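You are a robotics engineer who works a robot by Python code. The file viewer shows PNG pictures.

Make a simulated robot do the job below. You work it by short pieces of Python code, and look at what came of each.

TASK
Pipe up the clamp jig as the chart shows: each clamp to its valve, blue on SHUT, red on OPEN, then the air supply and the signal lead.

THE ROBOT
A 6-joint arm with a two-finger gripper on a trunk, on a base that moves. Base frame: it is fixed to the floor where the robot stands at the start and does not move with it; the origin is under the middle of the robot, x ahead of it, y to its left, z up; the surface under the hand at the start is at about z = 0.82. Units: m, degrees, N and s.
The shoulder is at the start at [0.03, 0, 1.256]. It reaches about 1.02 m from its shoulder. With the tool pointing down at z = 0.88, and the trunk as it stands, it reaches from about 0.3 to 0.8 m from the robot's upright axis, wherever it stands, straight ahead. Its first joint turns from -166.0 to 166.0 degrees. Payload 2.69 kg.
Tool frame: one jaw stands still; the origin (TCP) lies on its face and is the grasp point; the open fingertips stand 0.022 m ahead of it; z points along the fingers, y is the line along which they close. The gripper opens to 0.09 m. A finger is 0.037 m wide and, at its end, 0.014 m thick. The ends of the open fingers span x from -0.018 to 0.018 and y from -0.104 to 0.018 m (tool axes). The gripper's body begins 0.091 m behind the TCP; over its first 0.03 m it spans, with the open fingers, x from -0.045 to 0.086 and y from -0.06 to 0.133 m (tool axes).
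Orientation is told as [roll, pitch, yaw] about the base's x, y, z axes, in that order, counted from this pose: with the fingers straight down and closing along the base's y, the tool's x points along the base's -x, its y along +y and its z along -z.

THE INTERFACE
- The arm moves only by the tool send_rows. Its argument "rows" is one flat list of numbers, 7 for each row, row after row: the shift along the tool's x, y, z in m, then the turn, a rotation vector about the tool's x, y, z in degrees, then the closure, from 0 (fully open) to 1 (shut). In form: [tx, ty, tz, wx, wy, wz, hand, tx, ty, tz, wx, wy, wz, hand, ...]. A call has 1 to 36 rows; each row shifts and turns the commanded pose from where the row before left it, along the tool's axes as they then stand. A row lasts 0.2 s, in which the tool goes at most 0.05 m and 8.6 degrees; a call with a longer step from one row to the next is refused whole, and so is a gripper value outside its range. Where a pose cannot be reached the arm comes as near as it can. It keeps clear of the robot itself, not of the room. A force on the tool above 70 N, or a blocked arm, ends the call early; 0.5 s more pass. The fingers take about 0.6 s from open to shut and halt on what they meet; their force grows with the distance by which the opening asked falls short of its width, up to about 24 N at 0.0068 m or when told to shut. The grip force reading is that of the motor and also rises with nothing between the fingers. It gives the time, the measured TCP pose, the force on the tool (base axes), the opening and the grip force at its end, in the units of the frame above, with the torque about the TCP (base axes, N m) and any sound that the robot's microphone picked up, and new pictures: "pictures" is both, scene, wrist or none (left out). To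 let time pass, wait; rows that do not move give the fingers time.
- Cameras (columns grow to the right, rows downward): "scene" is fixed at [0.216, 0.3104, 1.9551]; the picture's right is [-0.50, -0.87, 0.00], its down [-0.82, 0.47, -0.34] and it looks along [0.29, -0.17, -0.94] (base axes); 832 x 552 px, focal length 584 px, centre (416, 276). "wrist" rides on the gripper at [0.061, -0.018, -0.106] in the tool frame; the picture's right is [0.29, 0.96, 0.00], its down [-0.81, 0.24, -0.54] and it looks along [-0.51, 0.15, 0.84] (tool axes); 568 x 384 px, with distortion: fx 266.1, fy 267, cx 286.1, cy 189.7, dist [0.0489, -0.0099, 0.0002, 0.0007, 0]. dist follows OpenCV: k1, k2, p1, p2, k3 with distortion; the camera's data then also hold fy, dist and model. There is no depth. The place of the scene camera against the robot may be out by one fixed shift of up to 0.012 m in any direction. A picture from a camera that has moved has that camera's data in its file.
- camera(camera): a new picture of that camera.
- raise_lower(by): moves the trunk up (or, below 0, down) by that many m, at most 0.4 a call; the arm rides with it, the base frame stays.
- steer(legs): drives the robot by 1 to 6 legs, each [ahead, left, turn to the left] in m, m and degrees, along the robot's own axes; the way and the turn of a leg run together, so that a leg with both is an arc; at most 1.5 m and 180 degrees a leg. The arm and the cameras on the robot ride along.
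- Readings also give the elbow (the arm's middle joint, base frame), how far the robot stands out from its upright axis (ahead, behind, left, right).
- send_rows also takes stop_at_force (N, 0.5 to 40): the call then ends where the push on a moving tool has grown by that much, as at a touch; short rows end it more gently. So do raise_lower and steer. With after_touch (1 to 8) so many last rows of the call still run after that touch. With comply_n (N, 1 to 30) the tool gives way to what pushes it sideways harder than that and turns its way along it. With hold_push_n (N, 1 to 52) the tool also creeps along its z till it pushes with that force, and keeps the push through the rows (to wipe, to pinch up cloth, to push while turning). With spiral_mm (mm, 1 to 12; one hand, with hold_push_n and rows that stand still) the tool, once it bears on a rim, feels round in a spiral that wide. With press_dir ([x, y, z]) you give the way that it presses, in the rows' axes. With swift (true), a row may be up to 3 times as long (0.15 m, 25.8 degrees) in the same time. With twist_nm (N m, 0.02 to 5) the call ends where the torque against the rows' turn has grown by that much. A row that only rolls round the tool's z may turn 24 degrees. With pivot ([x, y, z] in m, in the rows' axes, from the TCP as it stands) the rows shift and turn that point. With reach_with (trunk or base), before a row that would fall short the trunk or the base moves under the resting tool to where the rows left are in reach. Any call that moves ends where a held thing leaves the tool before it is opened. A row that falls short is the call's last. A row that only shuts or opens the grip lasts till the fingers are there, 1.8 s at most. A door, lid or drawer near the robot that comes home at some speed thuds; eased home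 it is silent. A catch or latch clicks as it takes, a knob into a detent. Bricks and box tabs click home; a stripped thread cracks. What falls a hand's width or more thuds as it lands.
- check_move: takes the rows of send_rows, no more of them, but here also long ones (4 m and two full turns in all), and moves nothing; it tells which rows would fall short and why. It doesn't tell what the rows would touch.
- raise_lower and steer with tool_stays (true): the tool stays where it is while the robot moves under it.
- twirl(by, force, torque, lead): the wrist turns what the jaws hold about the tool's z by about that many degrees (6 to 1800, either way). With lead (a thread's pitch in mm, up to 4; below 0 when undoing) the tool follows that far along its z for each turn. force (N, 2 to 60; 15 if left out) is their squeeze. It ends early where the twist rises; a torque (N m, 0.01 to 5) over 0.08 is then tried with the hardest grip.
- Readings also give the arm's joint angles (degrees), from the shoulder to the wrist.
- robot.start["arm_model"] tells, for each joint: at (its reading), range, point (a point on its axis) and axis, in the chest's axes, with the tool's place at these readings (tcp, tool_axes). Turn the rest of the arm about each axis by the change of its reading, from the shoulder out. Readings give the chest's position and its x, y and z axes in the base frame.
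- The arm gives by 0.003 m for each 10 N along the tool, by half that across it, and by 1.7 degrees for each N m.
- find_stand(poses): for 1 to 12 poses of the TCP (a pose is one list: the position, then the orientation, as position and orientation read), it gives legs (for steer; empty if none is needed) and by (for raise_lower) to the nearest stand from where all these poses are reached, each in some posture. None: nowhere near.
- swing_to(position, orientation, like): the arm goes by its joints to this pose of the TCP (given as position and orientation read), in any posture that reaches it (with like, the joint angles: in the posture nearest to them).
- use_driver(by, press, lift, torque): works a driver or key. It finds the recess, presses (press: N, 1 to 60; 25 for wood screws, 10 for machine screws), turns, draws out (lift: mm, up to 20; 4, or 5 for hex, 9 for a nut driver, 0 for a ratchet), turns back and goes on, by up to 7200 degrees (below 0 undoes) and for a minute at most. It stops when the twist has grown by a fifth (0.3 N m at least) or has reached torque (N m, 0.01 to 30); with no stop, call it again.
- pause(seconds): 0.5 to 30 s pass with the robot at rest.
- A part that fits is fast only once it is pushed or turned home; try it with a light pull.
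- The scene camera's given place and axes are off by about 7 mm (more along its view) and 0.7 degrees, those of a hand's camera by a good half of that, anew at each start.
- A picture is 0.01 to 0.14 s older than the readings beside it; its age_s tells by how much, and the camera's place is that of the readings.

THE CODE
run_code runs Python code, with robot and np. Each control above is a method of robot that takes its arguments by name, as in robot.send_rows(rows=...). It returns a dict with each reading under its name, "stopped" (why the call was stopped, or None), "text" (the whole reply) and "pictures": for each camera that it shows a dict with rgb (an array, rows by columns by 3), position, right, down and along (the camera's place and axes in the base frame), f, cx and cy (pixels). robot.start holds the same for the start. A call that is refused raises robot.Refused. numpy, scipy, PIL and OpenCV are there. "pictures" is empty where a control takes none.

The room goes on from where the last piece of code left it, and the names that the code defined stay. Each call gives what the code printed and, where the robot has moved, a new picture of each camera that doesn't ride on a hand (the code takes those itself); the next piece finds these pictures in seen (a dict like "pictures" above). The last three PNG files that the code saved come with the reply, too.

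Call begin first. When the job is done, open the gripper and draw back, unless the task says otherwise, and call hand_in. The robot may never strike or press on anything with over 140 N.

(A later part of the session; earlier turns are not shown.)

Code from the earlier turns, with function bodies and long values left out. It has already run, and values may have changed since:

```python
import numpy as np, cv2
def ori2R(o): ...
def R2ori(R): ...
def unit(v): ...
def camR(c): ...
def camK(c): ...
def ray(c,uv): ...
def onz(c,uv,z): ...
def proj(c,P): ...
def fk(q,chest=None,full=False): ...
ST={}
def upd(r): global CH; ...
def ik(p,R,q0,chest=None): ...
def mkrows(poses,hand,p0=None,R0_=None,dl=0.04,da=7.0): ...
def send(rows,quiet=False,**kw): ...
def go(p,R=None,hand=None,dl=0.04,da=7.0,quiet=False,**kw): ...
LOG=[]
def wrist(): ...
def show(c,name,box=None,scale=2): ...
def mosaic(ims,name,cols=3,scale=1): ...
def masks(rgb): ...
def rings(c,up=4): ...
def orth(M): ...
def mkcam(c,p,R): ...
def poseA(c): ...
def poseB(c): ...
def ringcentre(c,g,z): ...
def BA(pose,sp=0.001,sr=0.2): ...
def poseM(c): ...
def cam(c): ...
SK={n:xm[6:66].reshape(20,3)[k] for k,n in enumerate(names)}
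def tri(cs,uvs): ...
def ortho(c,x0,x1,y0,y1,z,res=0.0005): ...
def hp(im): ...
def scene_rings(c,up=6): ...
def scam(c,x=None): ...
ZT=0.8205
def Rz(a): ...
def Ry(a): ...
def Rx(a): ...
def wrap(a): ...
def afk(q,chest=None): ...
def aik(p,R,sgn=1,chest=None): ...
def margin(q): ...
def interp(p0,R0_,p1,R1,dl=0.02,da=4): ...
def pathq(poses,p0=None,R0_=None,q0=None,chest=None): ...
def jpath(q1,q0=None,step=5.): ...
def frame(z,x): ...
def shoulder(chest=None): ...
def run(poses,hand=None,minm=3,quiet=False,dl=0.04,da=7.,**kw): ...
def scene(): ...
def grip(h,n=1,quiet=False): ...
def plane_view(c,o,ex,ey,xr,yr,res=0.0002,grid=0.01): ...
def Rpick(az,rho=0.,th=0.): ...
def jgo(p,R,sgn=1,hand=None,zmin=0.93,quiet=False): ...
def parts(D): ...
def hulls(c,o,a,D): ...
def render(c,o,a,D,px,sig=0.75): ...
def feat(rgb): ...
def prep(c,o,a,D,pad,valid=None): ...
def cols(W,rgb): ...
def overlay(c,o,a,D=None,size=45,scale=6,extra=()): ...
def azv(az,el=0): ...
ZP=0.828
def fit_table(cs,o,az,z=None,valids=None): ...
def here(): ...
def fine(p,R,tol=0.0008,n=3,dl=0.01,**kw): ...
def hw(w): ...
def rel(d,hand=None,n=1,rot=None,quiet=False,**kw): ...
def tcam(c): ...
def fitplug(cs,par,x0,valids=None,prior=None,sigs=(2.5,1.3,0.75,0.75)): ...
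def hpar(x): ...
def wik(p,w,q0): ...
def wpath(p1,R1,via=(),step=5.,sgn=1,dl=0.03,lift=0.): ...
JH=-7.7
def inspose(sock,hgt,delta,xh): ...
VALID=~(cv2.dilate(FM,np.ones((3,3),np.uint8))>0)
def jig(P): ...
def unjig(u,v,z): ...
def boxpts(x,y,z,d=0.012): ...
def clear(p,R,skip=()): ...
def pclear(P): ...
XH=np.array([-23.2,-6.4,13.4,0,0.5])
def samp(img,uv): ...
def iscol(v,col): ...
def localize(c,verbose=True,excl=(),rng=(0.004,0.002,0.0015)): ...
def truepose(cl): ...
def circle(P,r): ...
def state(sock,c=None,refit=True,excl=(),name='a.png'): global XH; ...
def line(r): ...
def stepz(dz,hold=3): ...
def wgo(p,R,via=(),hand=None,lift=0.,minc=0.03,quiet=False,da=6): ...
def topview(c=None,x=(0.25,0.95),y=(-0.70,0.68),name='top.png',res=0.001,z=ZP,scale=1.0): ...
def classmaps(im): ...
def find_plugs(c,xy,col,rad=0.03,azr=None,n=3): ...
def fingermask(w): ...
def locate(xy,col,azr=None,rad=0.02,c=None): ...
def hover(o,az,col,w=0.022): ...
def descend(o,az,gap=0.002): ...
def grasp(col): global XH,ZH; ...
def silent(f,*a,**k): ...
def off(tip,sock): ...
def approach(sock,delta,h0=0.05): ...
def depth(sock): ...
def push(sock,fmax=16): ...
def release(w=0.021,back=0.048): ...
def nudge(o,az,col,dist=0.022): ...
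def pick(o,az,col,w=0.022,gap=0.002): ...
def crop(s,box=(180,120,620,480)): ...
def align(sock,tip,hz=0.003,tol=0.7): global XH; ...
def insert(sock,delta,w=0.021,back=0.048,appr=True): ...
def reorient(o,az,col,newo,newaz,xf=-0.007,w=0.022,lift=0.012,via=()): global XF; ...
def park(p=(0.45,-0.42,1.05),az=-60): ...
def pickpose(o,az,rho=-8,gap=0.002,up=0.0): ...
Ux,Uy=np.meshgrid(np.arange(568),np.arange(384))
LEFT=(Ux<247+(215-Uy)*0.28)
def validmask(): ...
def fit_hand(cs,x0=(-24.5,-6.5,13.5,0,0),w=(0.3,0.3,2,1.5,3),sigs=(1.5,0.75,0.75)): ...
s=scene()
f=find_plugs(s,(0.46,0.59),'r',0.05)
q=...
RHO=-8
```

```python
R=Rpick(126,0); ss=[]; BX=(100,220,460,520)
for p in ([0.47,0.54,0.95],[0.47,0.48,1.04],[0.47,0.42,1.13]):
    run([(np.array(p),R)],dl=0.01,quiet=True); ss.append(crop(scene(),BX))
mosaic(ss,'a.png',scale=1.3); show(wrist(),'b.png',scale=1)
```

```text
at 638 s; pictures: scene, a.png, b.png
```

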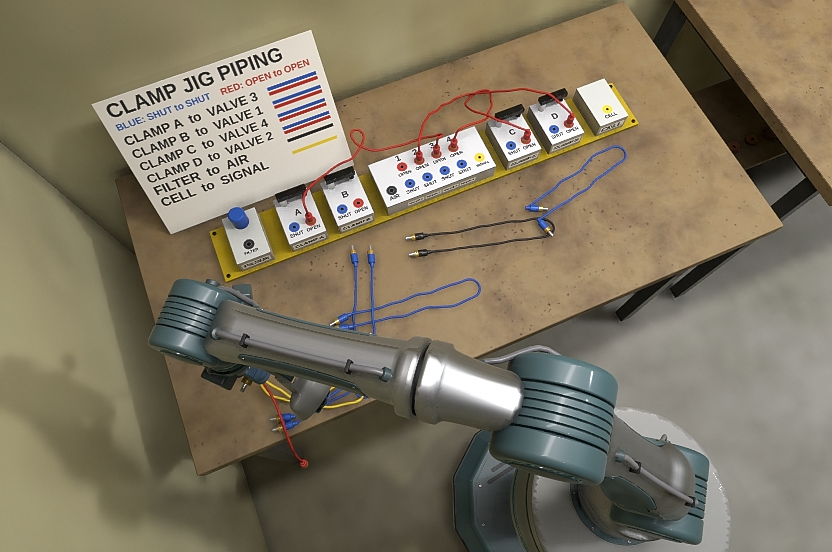

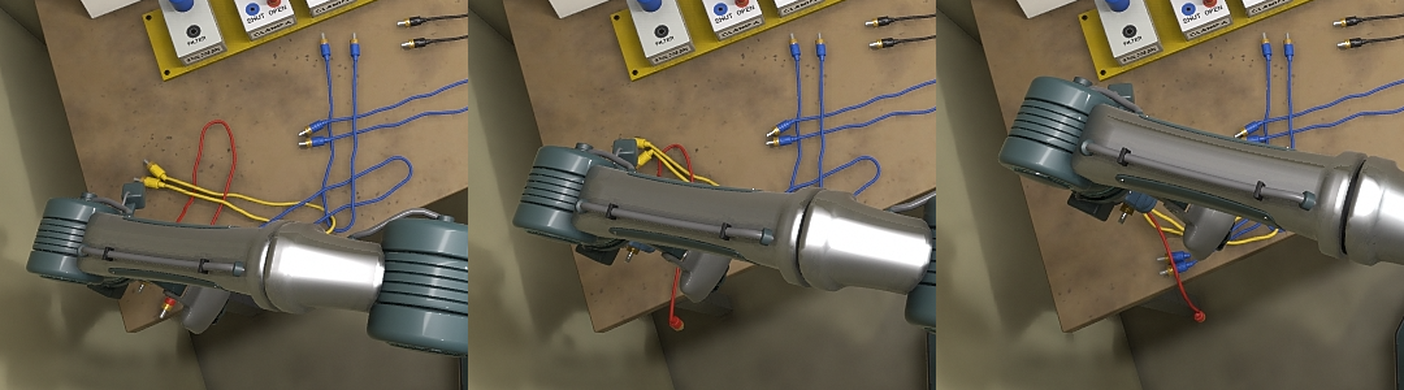

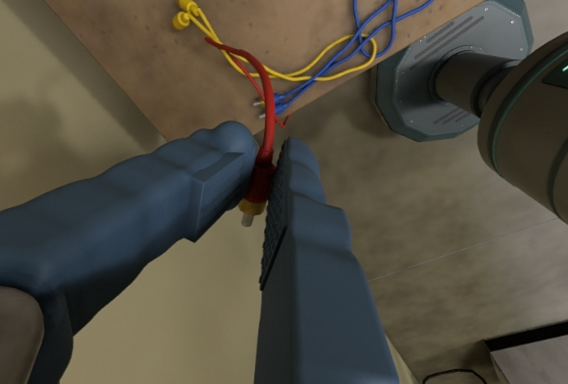

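```python
ss=[]; ws=[]
run([(np.array([0.53,0.42,1.16]),Rpick(126,0))],dl=0.01,quiet=True); ss.append(crop(scene(),BX)); ws.append(wrist())
Rl=frame(azv(-5),[0,0,1])
wgo([0.62,0.42,1.27],Rl,quiet=True); ss.append(crop(scene(),BX)); ws.append(wrist())
mosaic(ss,'a.png',scale=1.3,cols=2); mosaic(ws,'b.png',cols=2); print(ST['q'],ST['r']['force'])
```

```text
[ -51.3   25.4    0.    91.8 -107.2   60.5  -57.9] [-0.3, -0.4, -1.2]
at 649 s; pictures: scene, a.png, b.png
```

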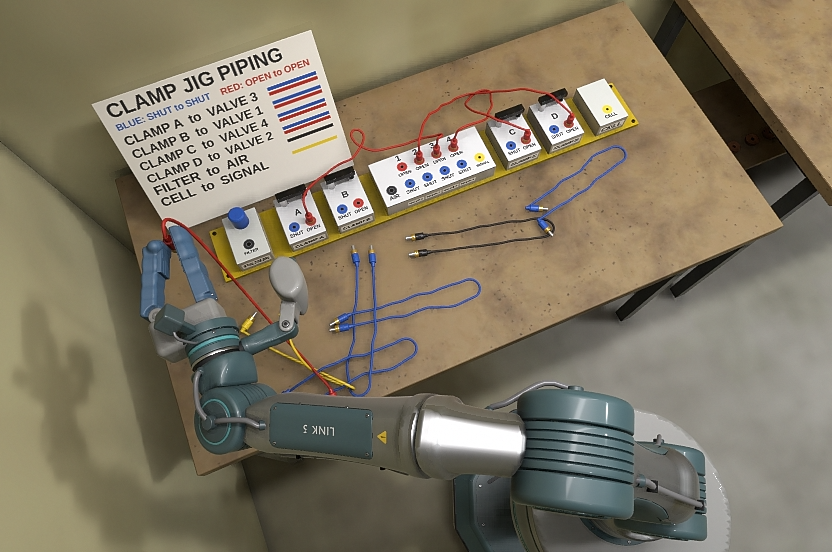

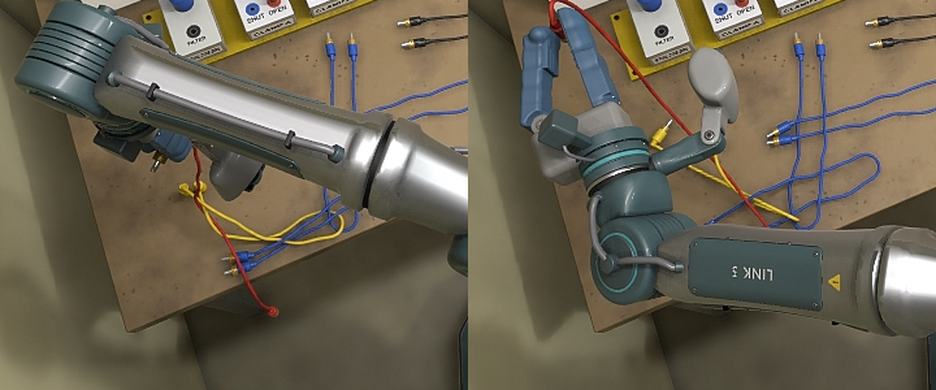

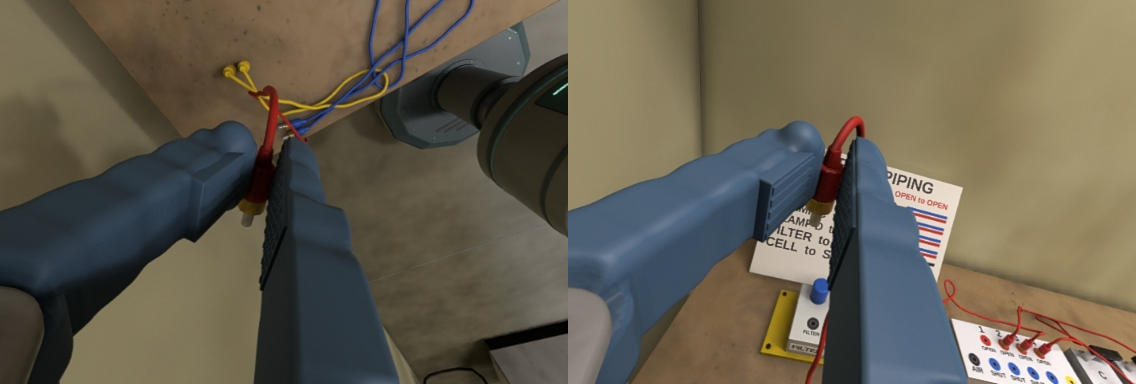

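```python
ss=[]; BX=(60,160,460,500)
for p in ([0.63,0.38,1.34],[0.64,0.34,1.41],[0.64,0.30,1.48]):
    run([(np.array(p),frame(azv(-12),[0,0,1]))],dl=0.008); ss.append(crop(scene(),BX))
mosaic(ss,'a.png',scale=1.3)
```

```text
t 654.8 p [0.6303, 0.3783, 1.3427] F [-0.2, -1.0, -2.0] T [-0.02, -0.03, -0.06] w 0.0108 []
t 658.0 p [0.6392, 0.3396, 1.4091] F [-0.8, 0.8, -0.2] T [0.05, 0.05, 0.03] w 0.0108 []
t 661.2 p [0.6394, 0.3006, 1.4791] F [0.0, -0.2, 0.0] T [0.0, 0.06, 0.0] w 0.0108 []
at 662 s; pictures: scene, a.png
```

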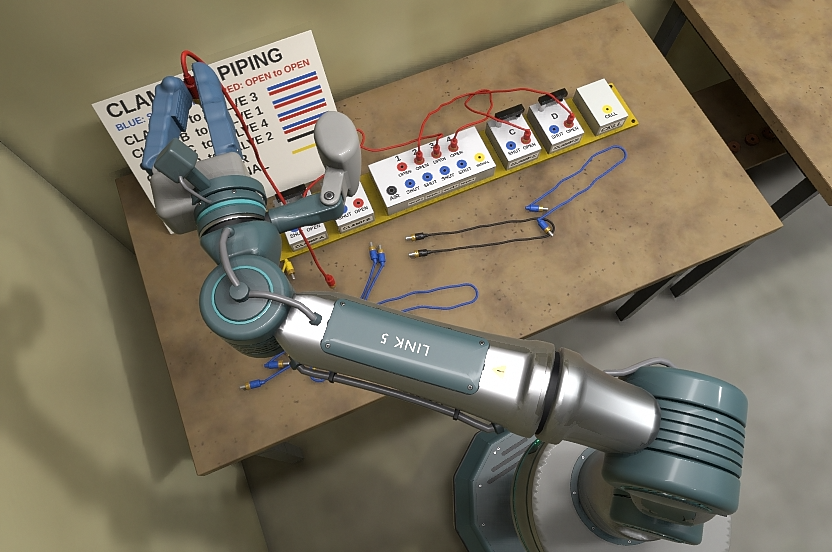

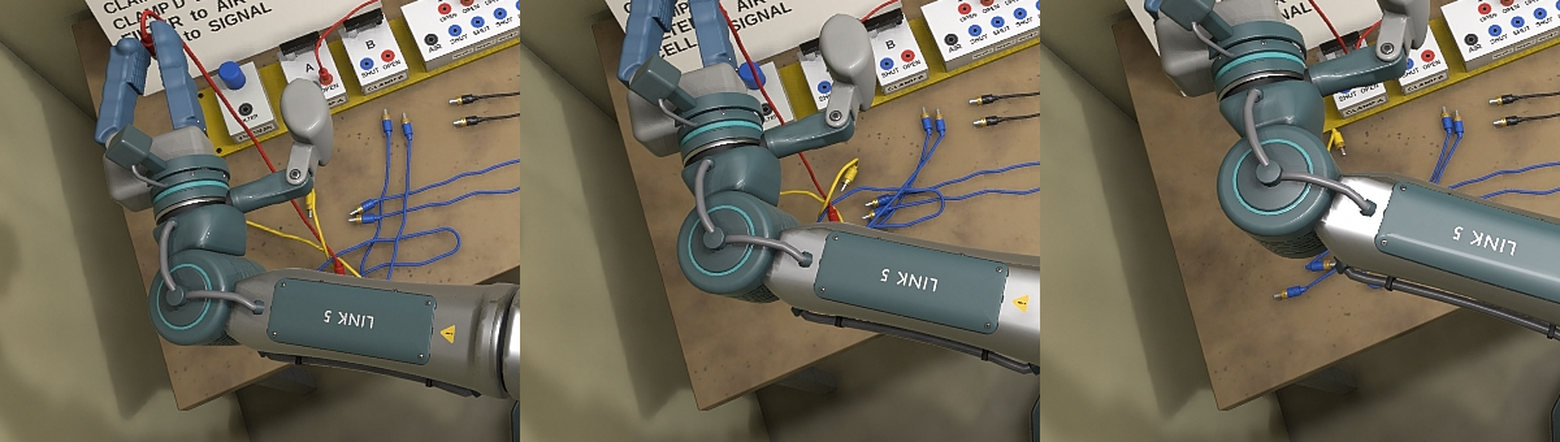

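```python
upd(robot.pause(seconds=4))
Rl=frame(azv(-38),[0,0,1])
P=[(np.array([0.54,0.15,1.52]),frame(azv(-25),[0,0,1])),(np.array([0.44,-0.03,1.50]),Rl)]
print(pathq(P)[1]); run(P,dl=0.01); upd(robot.pause(seconds=4))
s=scene(); topview(s,x=(0.35,0.8),y=(-0.05,0.68),res=0.0007)
```

```text
36.70625730262638
t 679.4 p [0.4376, -0.0318, 1.4991] F [-0.7, -0.5, -1.0] T [0.02, 0.04, 0.0] w 0.0108 []
at 684 s; pictures: scene, top.png
```

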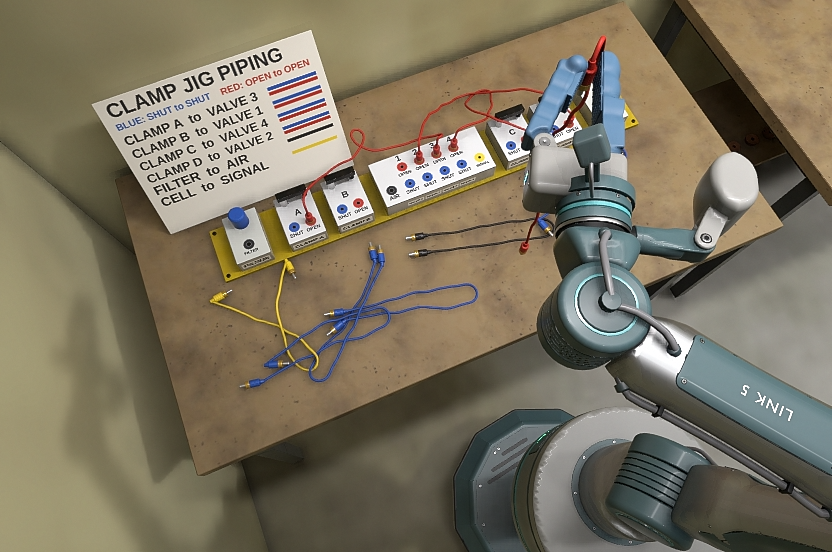

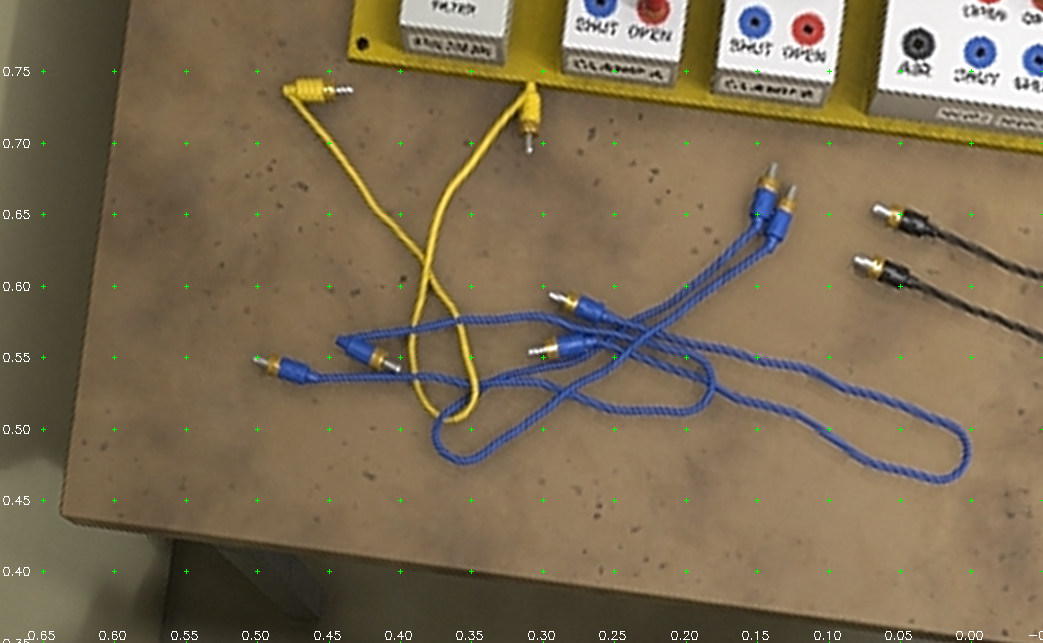

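```python
run([(np.array([0.43,-0.04,1.36]),Rl)],dl=0.012,quiet=True)
p,R=inspose(SK['O1'],0.09,-12,XH)
P=[(np.array([0.54,-0.03,1.24]),Rl),(p+[-0.04,0,0.06],R)]
print(pathq(P)[1]); run(P,dl=0.015); show(wrist(),'a.png',scale=1.3)
```

```text
13.544063813845185
t 693.8 p [0.735, -0.0023, 1.0457] F [0.2, 0.5, -0.3] T [-0.01, 0.03, 0.03] w 0.0108 []
at 694 s; pictures: scene, a.png
```

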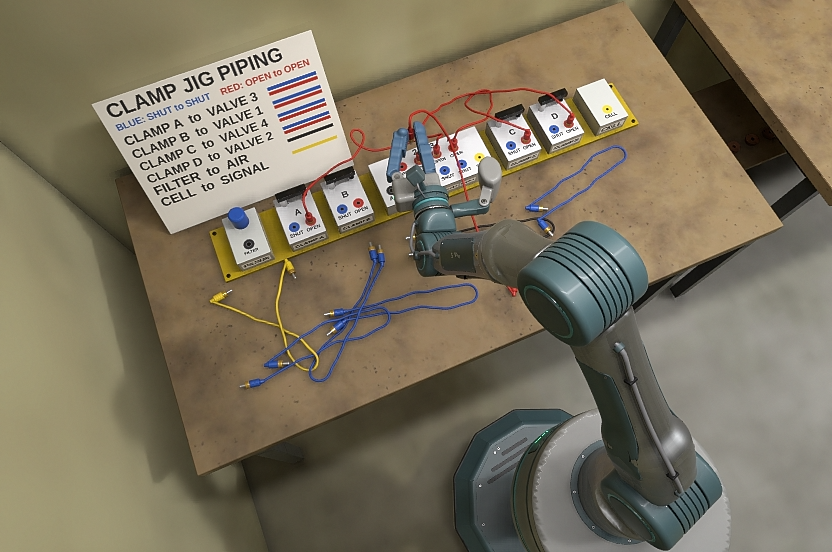

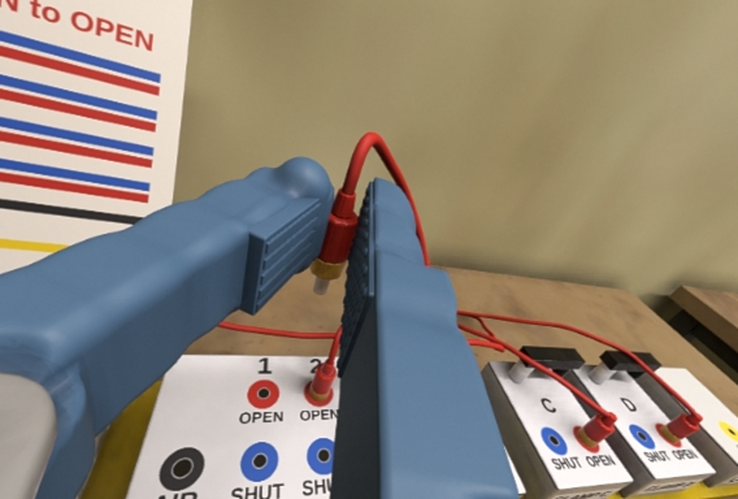

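```python
insert('O1',-12)
```

```text
loc [ 0.28  0.16  0.7  -0.    0.05  0.05  0.27] rms 0.23 {'AIR': 41, 'S1': 31, 'S3': 39, 'S4': 48, 'O1': 39, 'O3': 18, 'O4': 35, 'SIG': 48, 'CS': 23}
hand [-24.17  -6.53  13.37  -0.69   0.12] 0.23
tip-sock (u,v,z) mm [-1.45 -0.44  8.65] axis [ 0.4 -0.3]
align [-0.15  1.19  3.65] [-24.2  -6.6  13.4  -0.8  -0.1] [0.3, 0.0, -0.4]
align [1.08 0.27 3.7 ] [-24.2  -6.6  13.4  -0.8  -0. ] [0.3, 0.7, 0.2]
align [ 1.24 -0.13  3.67] [-24.2  -6.6  13.4  -0.8  -0. ] [0.1, 0.0, -0.2]
align [ 1.26 -0.12  3.63] [-24.2  -6.6  13.4  -0.8  -0. ] [-0.5, 0.1, 0.1]
align [ 0.44 -0.24  2.57] [-24.2  -6.6  13.4  -0.8  -0. ] [-0.7, 0.4, -0.6]
entered [ 0.51  0.19 -3.04] [0.4, 0.1, 4.4]
['heard: snap'] at step 4
forces [3.21, 6.03, 9.23, 12.06, 9.25, 8.96, 12.65, 15.32, 18.57] depth [  0.6    0.15 -12.42] lateral F [-2.64, -0.15]
pull [15.26, 10.36, 5.4, 2.43, -0.45, -4.53] depth [  0.35   0.09 -12.33]
SEATED
at 724 s; pictures: scene, a.png, b.png
```

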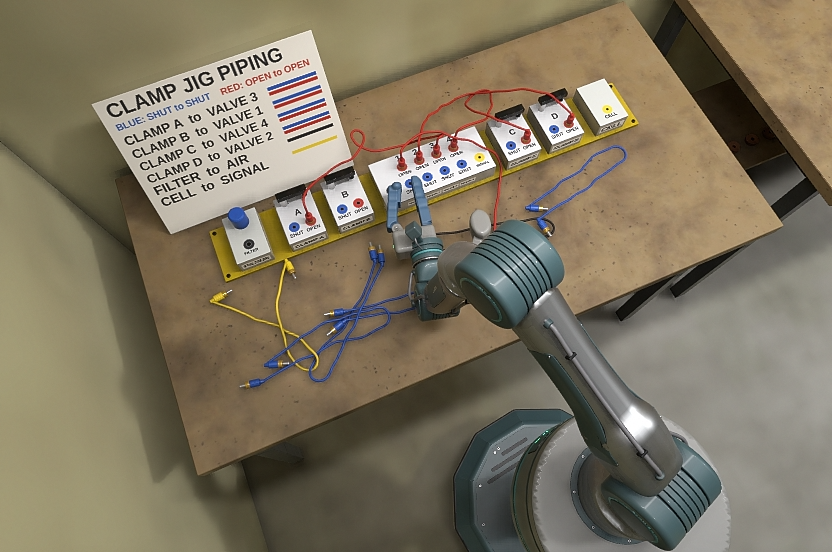

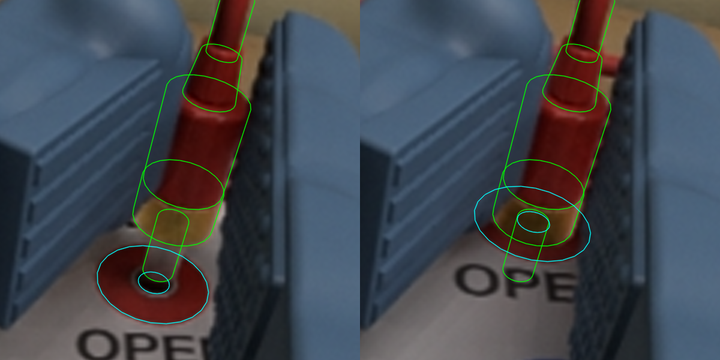

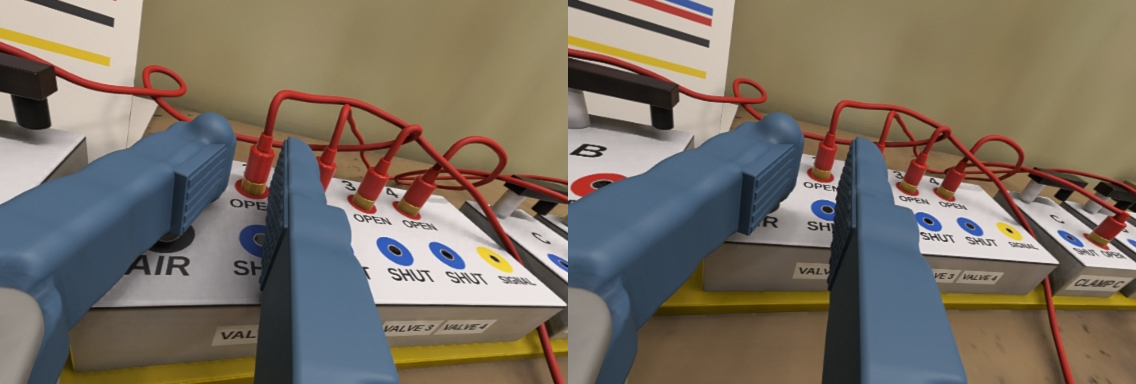

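```python
s=park(); topview(s,x=(0.28,0.95),y=(-0.5,0.3))
print(find_plugs(s,(0.45,-0.08),'r',0.13))
```

```text
[(array([ 0.4855, -0.0795,  0.828 ]), -66.0, 1.22), (array([ 0.4736, -0.0774,  0.828 ]), -114.0, 0.85), (array([ 0.4946, -0.0711,  0.828 ]), -18.0, 0.84)]
at 738 s; pictures: scene, top.png
```

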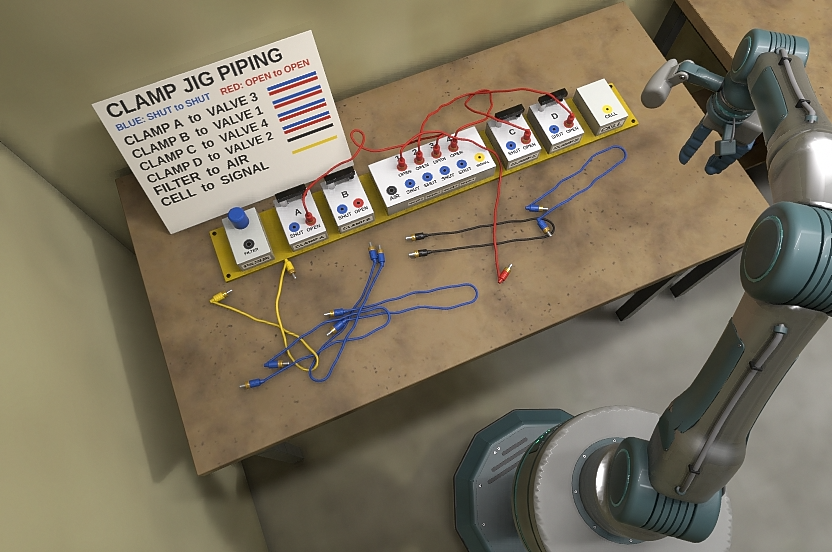

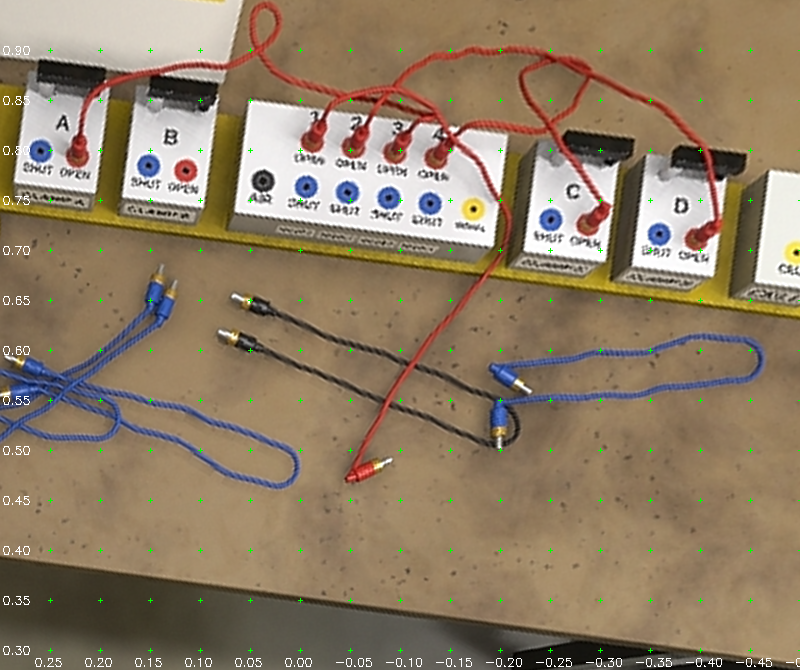

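```python
def swing(o,az,col,turn,piv=0.024,xf=0.020,w=0.03,side=1):
    # push the plug round by its pin; side=1: finger on plug's left (turns it clockwise)
    o=np.array([o[0],o[1],ZP])
    o,az=hover(o,az,col,w)
    a=azv(az); left=np.cross([0,0,1],a)
    R=Rpick(az if side>0 else az+180,-3)
    p=o+a*xf+left*0.0063*side; p[2]=ZT+0.0235
    wgo(p+[0,0,0.03],R,quiet=True,minc=0.01) if side<0 else run([(p+[0,0,0.03],R)],quiet=True,dl=0.01)
    fine(p+[0,0,0.018],R,tol=0.001,n=2)
    r=rel([0,0,p[2]-ST['p'][2]-0.005],n=12,stop_at_force=3,quiet=True); print('touch',ST['p'][2]-(ZT+0.022))
    rel([0,0,0.0025],quiet=True)
    c0=o-a*piv; P=[]
    for t in np.linspace(0,1,int(abs(turn)/5)+1)[1:]:
        M=Rz(turn*t); P.append((c0+M@(p-c0)+[0,0,0.0008],M@R))
    run(P,quiet=True,da=5.1)
    rel(Rz(turn)@left*0.004*side,quiet=True); rel([0,0,0.04],n=4,quiet=True)
    return c0+Rz(turn)@(o-c0),az+turn
print(aik(*pickpose(np.array([0.45,-0.05,ZP]),-160,-3)))
o,az=swing([0.4855,-0.0795],-66,'r',-95)
run([pickpose(o,az,RHO,0.004,0.06)],quiet=True)
o,az=locate(o,'r',rad=0.035); show(LOG[-1],'a.png',scale=1.3); print(ST['q'])
```

```text
[  4.2919  28.3542   0.     123.1029  -6.1542  27.4475 161.1481]
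plug [ 0.4859 -0.0777  0.828 ] -65.5 score 1.43 cost 0.26
t 749.1 p [0.4986, -0.092, 0.842] F [0.5, -0.7, 0.1] T [0.02, 0.02, 0.0] w 0.0296 ["stopped in row 12: the force on the tool changed by as much as was asked; the commanded pose now lies on the row's line, as far along as the tool got"]
touch -0.000500000000000056
plug [ 0.4539 -0.0638  0.828 ] -145.6 score 1.63 cost 0.23
[  4.3  21.6   0.  122.4 -13.4  33.4 167.5]
at 757 s; pictures: scene, a.png
```

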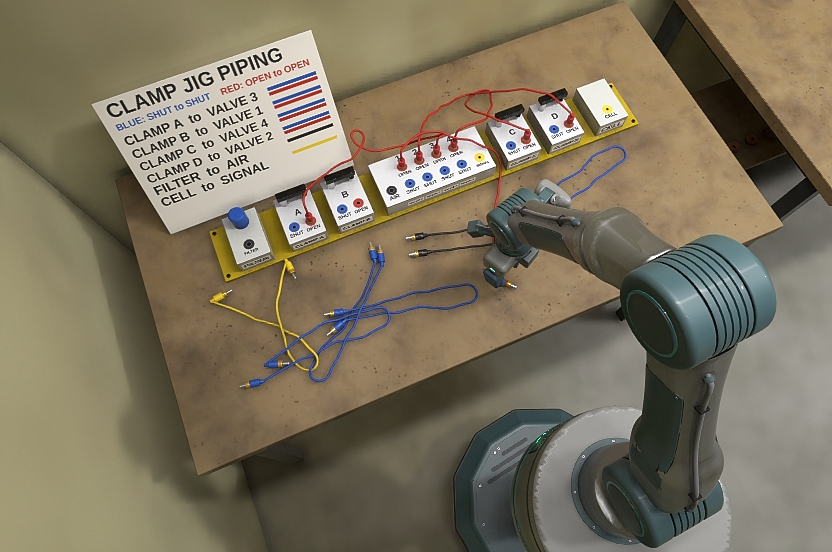

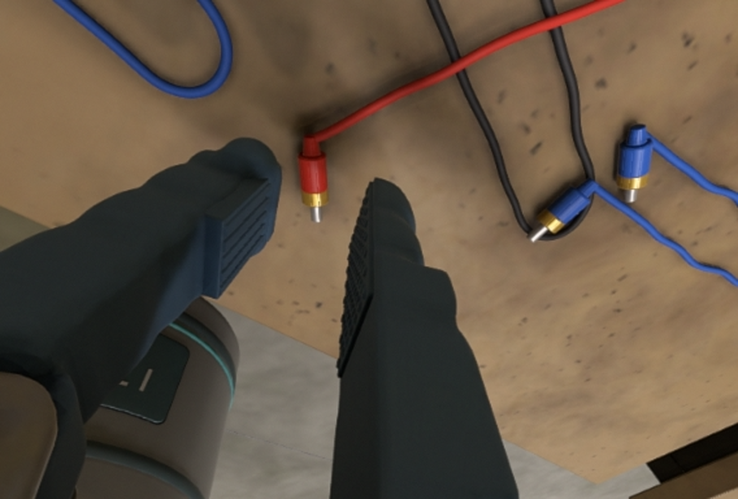

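```python
o,az=reorient(o,az,'r',[0.42,-0.215],-172,via=[(0.425,-0.13,-158,0.02)]); show(LOG[-1],'a.png',scale=1.3); print(ST['q'])
```

```text
plug [ 0.4535 -0.0632  0.828 ] -145.3 score 1.83 cost 0.2
err before descent [  0.1  -0.2 -14.8]
t 762.0 p [0.463, -0.0656, 0.8408] F [1.3, -0.8, 0.8] T [0.0, -0.03, -0.03] w 0.0216 ["stopped in row 13: the force on the tool changed by as much as was asked; the commanded pose now lies on the row's line, as far along as the tool got"]
touch height mm -1.5
t 763.3 p [0.4643, -0.0653, 0.8414] F [-0.4, -0.1, 0.4] T [0.05, -0.02, 0.02] w 0.0124 ['mean force: [-0.06, -0.06, 0.59]']
t 770.5 p [0.4268, -0.222, 0.8431] F [-0.4, 0.6, 1.2] T [0.02, -0.03, 0.0] w 0.0124 ["stopped in row 8: the force on the tool changed by as much as was asked; the commanded pose now lies on the row's line, as far along as the tool got"]
plug [ 0.419  -0.2165  0.828 ] -164.0 score 1.69 cost 0.26
[ 25.8  23.5   0.  124.  -13.5  28.6 157.8]
at 776 s; pictures: scene, a.png
```

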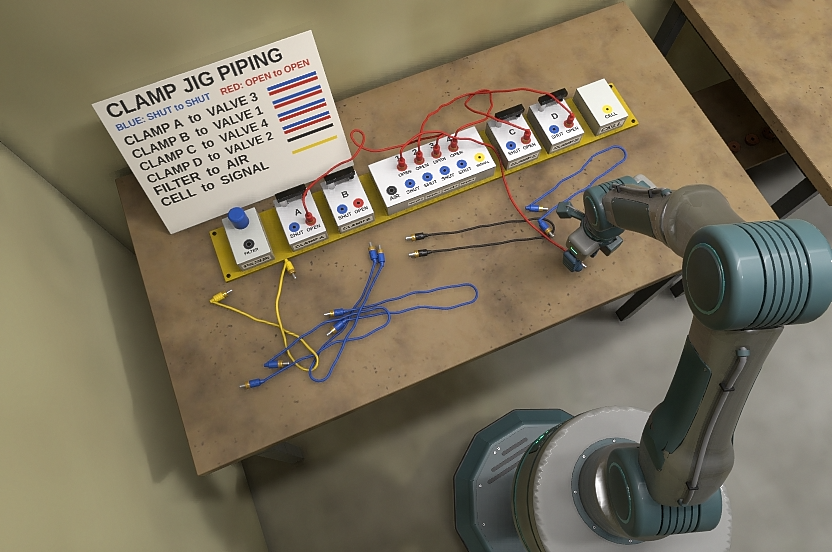

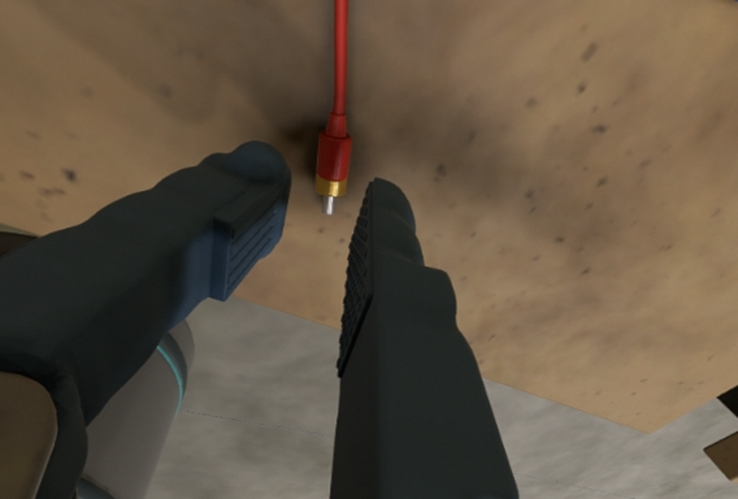

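```python
pick(o,az,'r')
run([(ST['p']+[0.05,0.03,0.10],Rpick(-150,-8))],quiet=True)
Rl=frame(azv(JH-20),[0,0,1])
wgo(unjig(-0.04,-0.02,0.40),Rl,via=[[0.58,-0.13,1.14]]); s0=scene()
P=[(unjig(0.06,-0.01,0.42),Rl),(unjig(0.17,-0.01,0.37),Rl)]
print(pathq(P)[1],pclear(P))
run(P,dl=0.012); s1=scene()
mosaic([s['rgb'][0:260,300:650] for s in (s0,s1)],'b.png',cols=2,scale=1.8)
```

```text
plug [ 0.4189 -0.2163  0.828 ] -163.9 score 1.58 cost 0.32
err before descent [  0.1   0.7 -15.8]
t 780.6 p [0.4452, -0.2187, 0.8411] F [0.6, 0.3, 0.3] T [0.0, 0.01, 0.01] w 0.021 ["stopped in row 13: the force on the tool changed by as much as was asked; the commanded pose now lies on the row's line, as far along as the tool got"]
touch height mm -1.2
t 781.9 p [0.4442, -0.2181, 0.8419] F [-0.1, -0.6, -0.4] T [-0.01, -0.02, -0.03] w 0.0108 ['mean force: [0.02, 0.04, 0.18]']
hand [-24.51  -6.73  13.56  -1.09   0.92] 0.4 w 0.0108
t 801.4 p [0.6948, -0.0469, 1.2773] F [-0.1, 0.4, 0.0] T [-0.02, -0.01, 0.01] w 0.0103 []
31.988029550759215 (np.float64(0.0413), ('body', 3))
t 806.1 p [0.9034, -0.0666, 1.2404] F [0.0, 1.0, -0.3] T [-0.02, 0.0, 0.02] w 0.0103 []
at 806 s; pictures: scene, a.png, b.png
```

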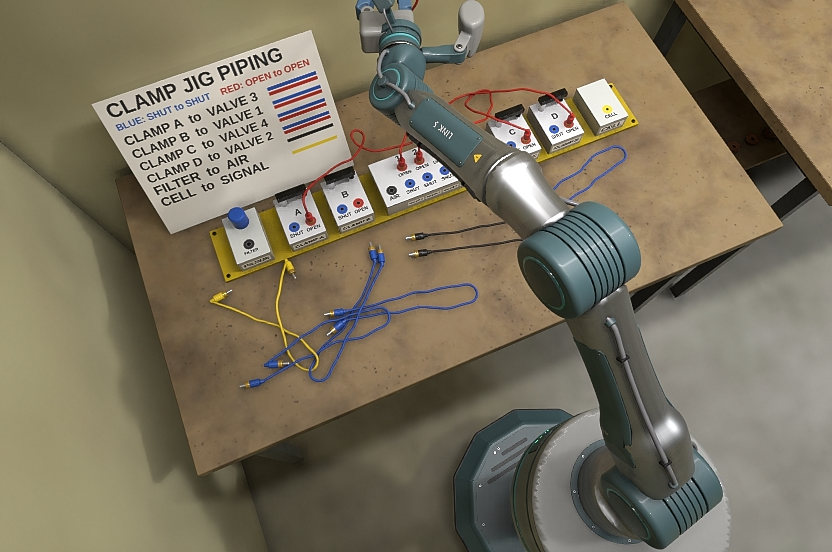

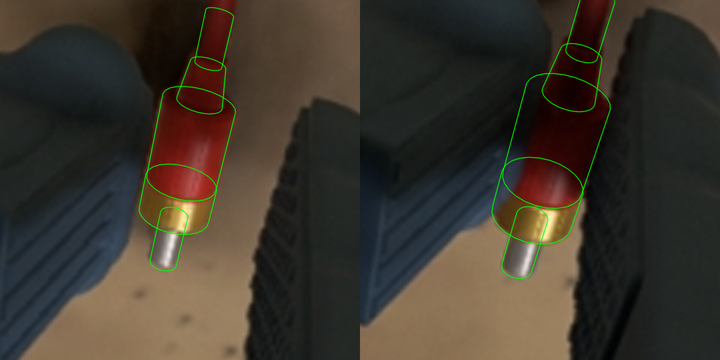

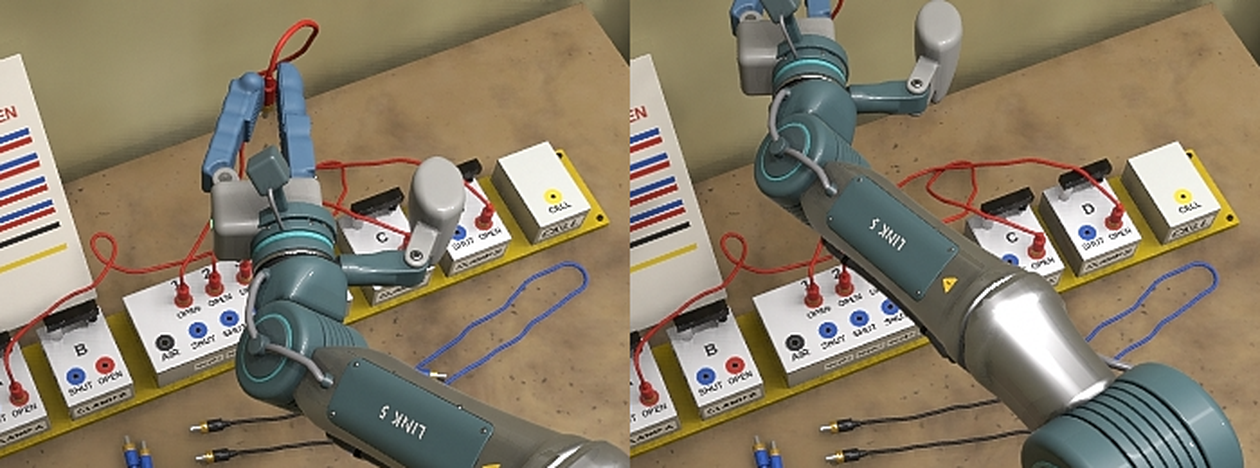

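```python
c=wrist(); XH,cost=fit_hand([c],w=(0.3,0.3,0.5,1.5,2)); print(XH,cost); ZH=XH[2]
show(c,'a.png',scale=1.3); show(overlay(tcam(c),*hpar(XH),size=60,scale=5),'b.png',scale=0.7)
```

```text
[-25.0959  -6.439   15.27    -0.9186   1.3264] 0.1849066341228322
at 806 s; pictures: a.png, b.png
```

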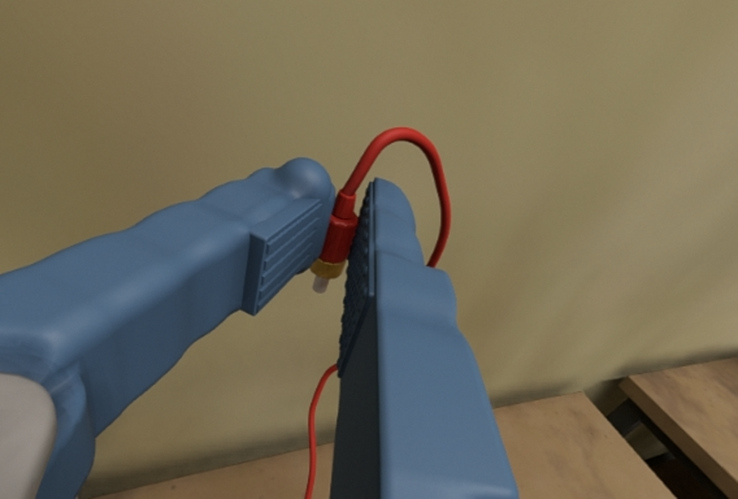

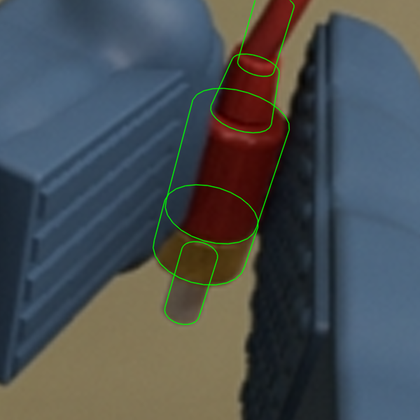

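```python
P=[(unjig(0.17,-0.01,0.15),Rl)]; print(pclear(P)); run(P,dl=0.015); s1=scene()
p,R=inspose(SK['BO'],0.08,-6,XH)
P=[(unjig(0.04,0.06,0.14),Rl),(unjig(0.0,0.13,0.13),R),(p,R)]; print(pathq(P)[1],pclear(P)); run(P,dl=0.012)
show(wrist(),'a.png',scale=1.3)
```

```text
(np.float64(0.0381), ('fing', 3))
t 809.7 p [0.9021, -0.0673, 1.0215] F [-0.4, 0.7, -0.5] T [0.02, 0.02, -0.03] w 0.0103 []
18.796932978807547 (np.float64(0.0366), ('fing', 3))
t 815.7 p [0.7409, 0.1206, 0.9797] F [0.1, -0.2, 0.6] T [0.0, 0.01, 0.02] w 0.0103 []
at 816 s; pictures: scene, a.png
```

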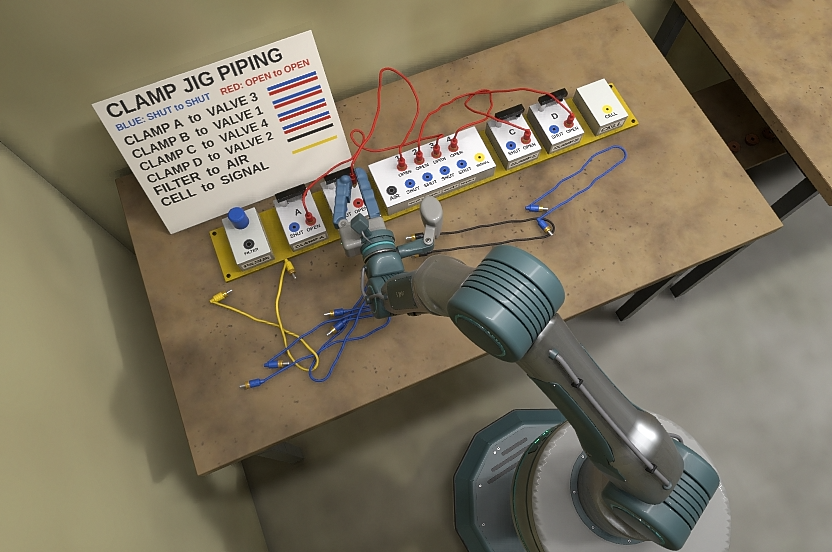

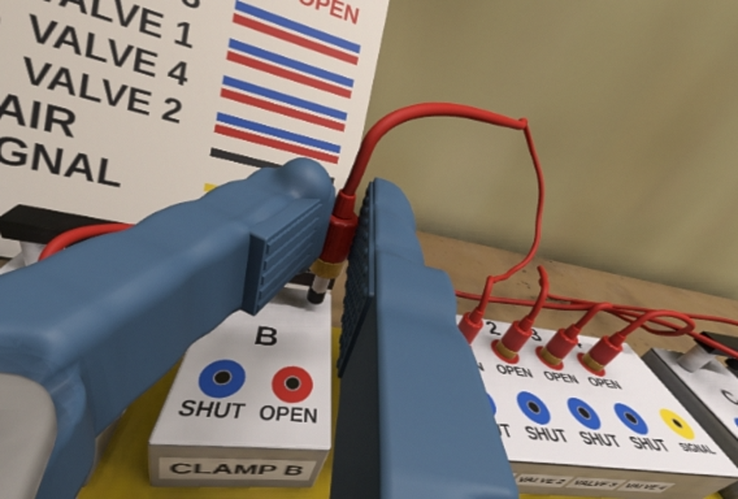

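```python
insert('BO',-6)
```

```text
loc [-0.59  0.05  0.07  0.    0.13  0.02  0.13] rms 0.16 {'BO': 40, 'AIR': 21, 'S1': 48, 'S2': 48, 'S3': 48, 'S4': 48, 'O1': 35, 'O2': 36, 'O3': 36, 'O4': 36, 'SIG': 17}
hand [-25.76  -6.53  16.02  -1.47   0.54] 0.21
tip-sock (u,v,z) mm [-0.66 -0.47  7.45] axis [-1.  0.]
align [ 0.66 -0.24  2.31] [-25.6  -6.6  15.9  -1.4   1.1] [-0.7, -0.4, 0.1]
entered [ 0.52 -0.2  -3.41] [-0.9, -0.3, 2.3]
['heard: snap'] at step 5
forces [3.73, 3.49, 5.59, 8.64, 10.27, 8.9, 9.18, 14.69, 16.82] depth [  0.35  -0.26 -13.13] lateral F [-0.44, -0.18]
pull [15.41, 9.25, 3.89, 2.13, 0.53, -1.24, -4.33] depth [  0.17  -0.29 -13.15]
SEATED
at 841 s; pictures: scene, a.png, b.png
```

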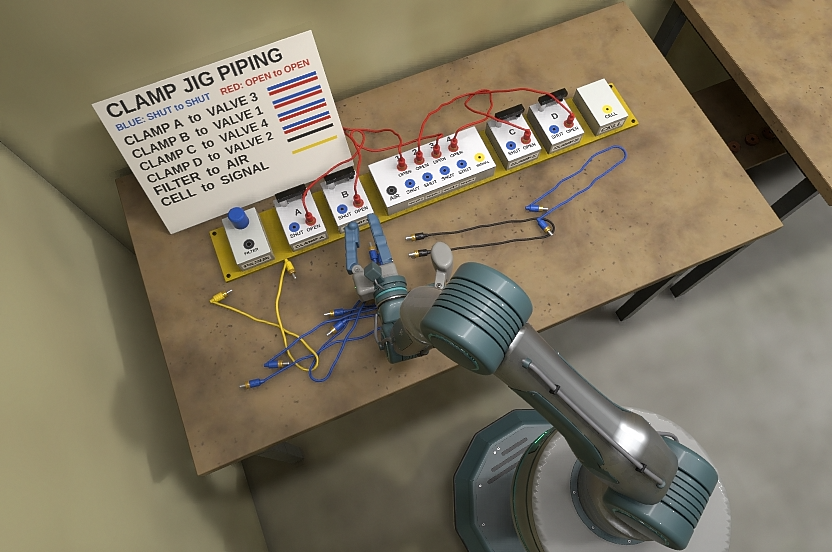

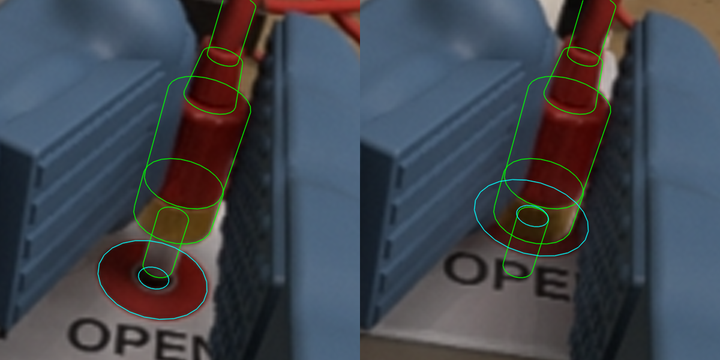

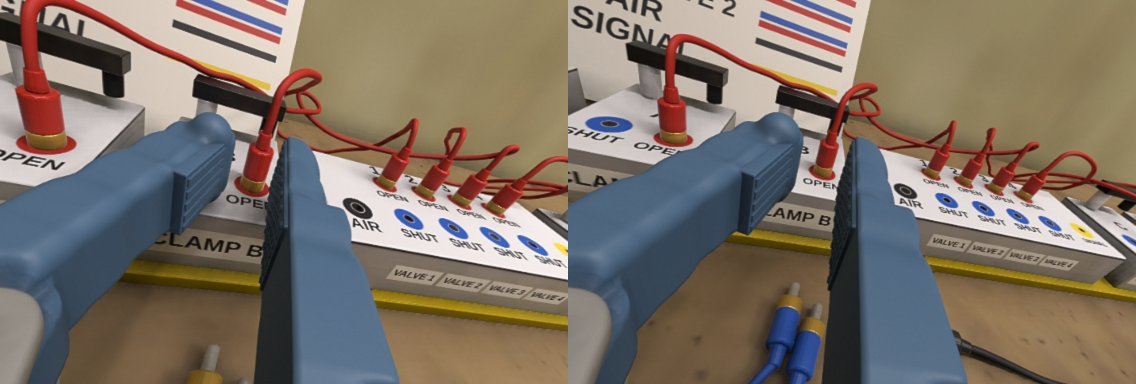

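```python
run([(ST['p']+np.array([-0.02,0,0.12]),ST['R'])],quiet=True,dl=0.025)
wgo([0.47,0.25,0.97],Rpick(-17,0,-25),via=[[0.56,0.2,1.06]],hand=0.0,quiet=True)
c1=wrist()
run([(np.array([0.46,0.42,0.97]),Rpick(-17,0,-25))],quiet=True); c2=wrist()
print(cam(c1)['along'])
mosaic([c1,c2],'a.png',cols=1,scale=2)
```

```text
[ 0.8355 -0.0916 -0.5418]
at 853 s; pictures: scene, a.png
```

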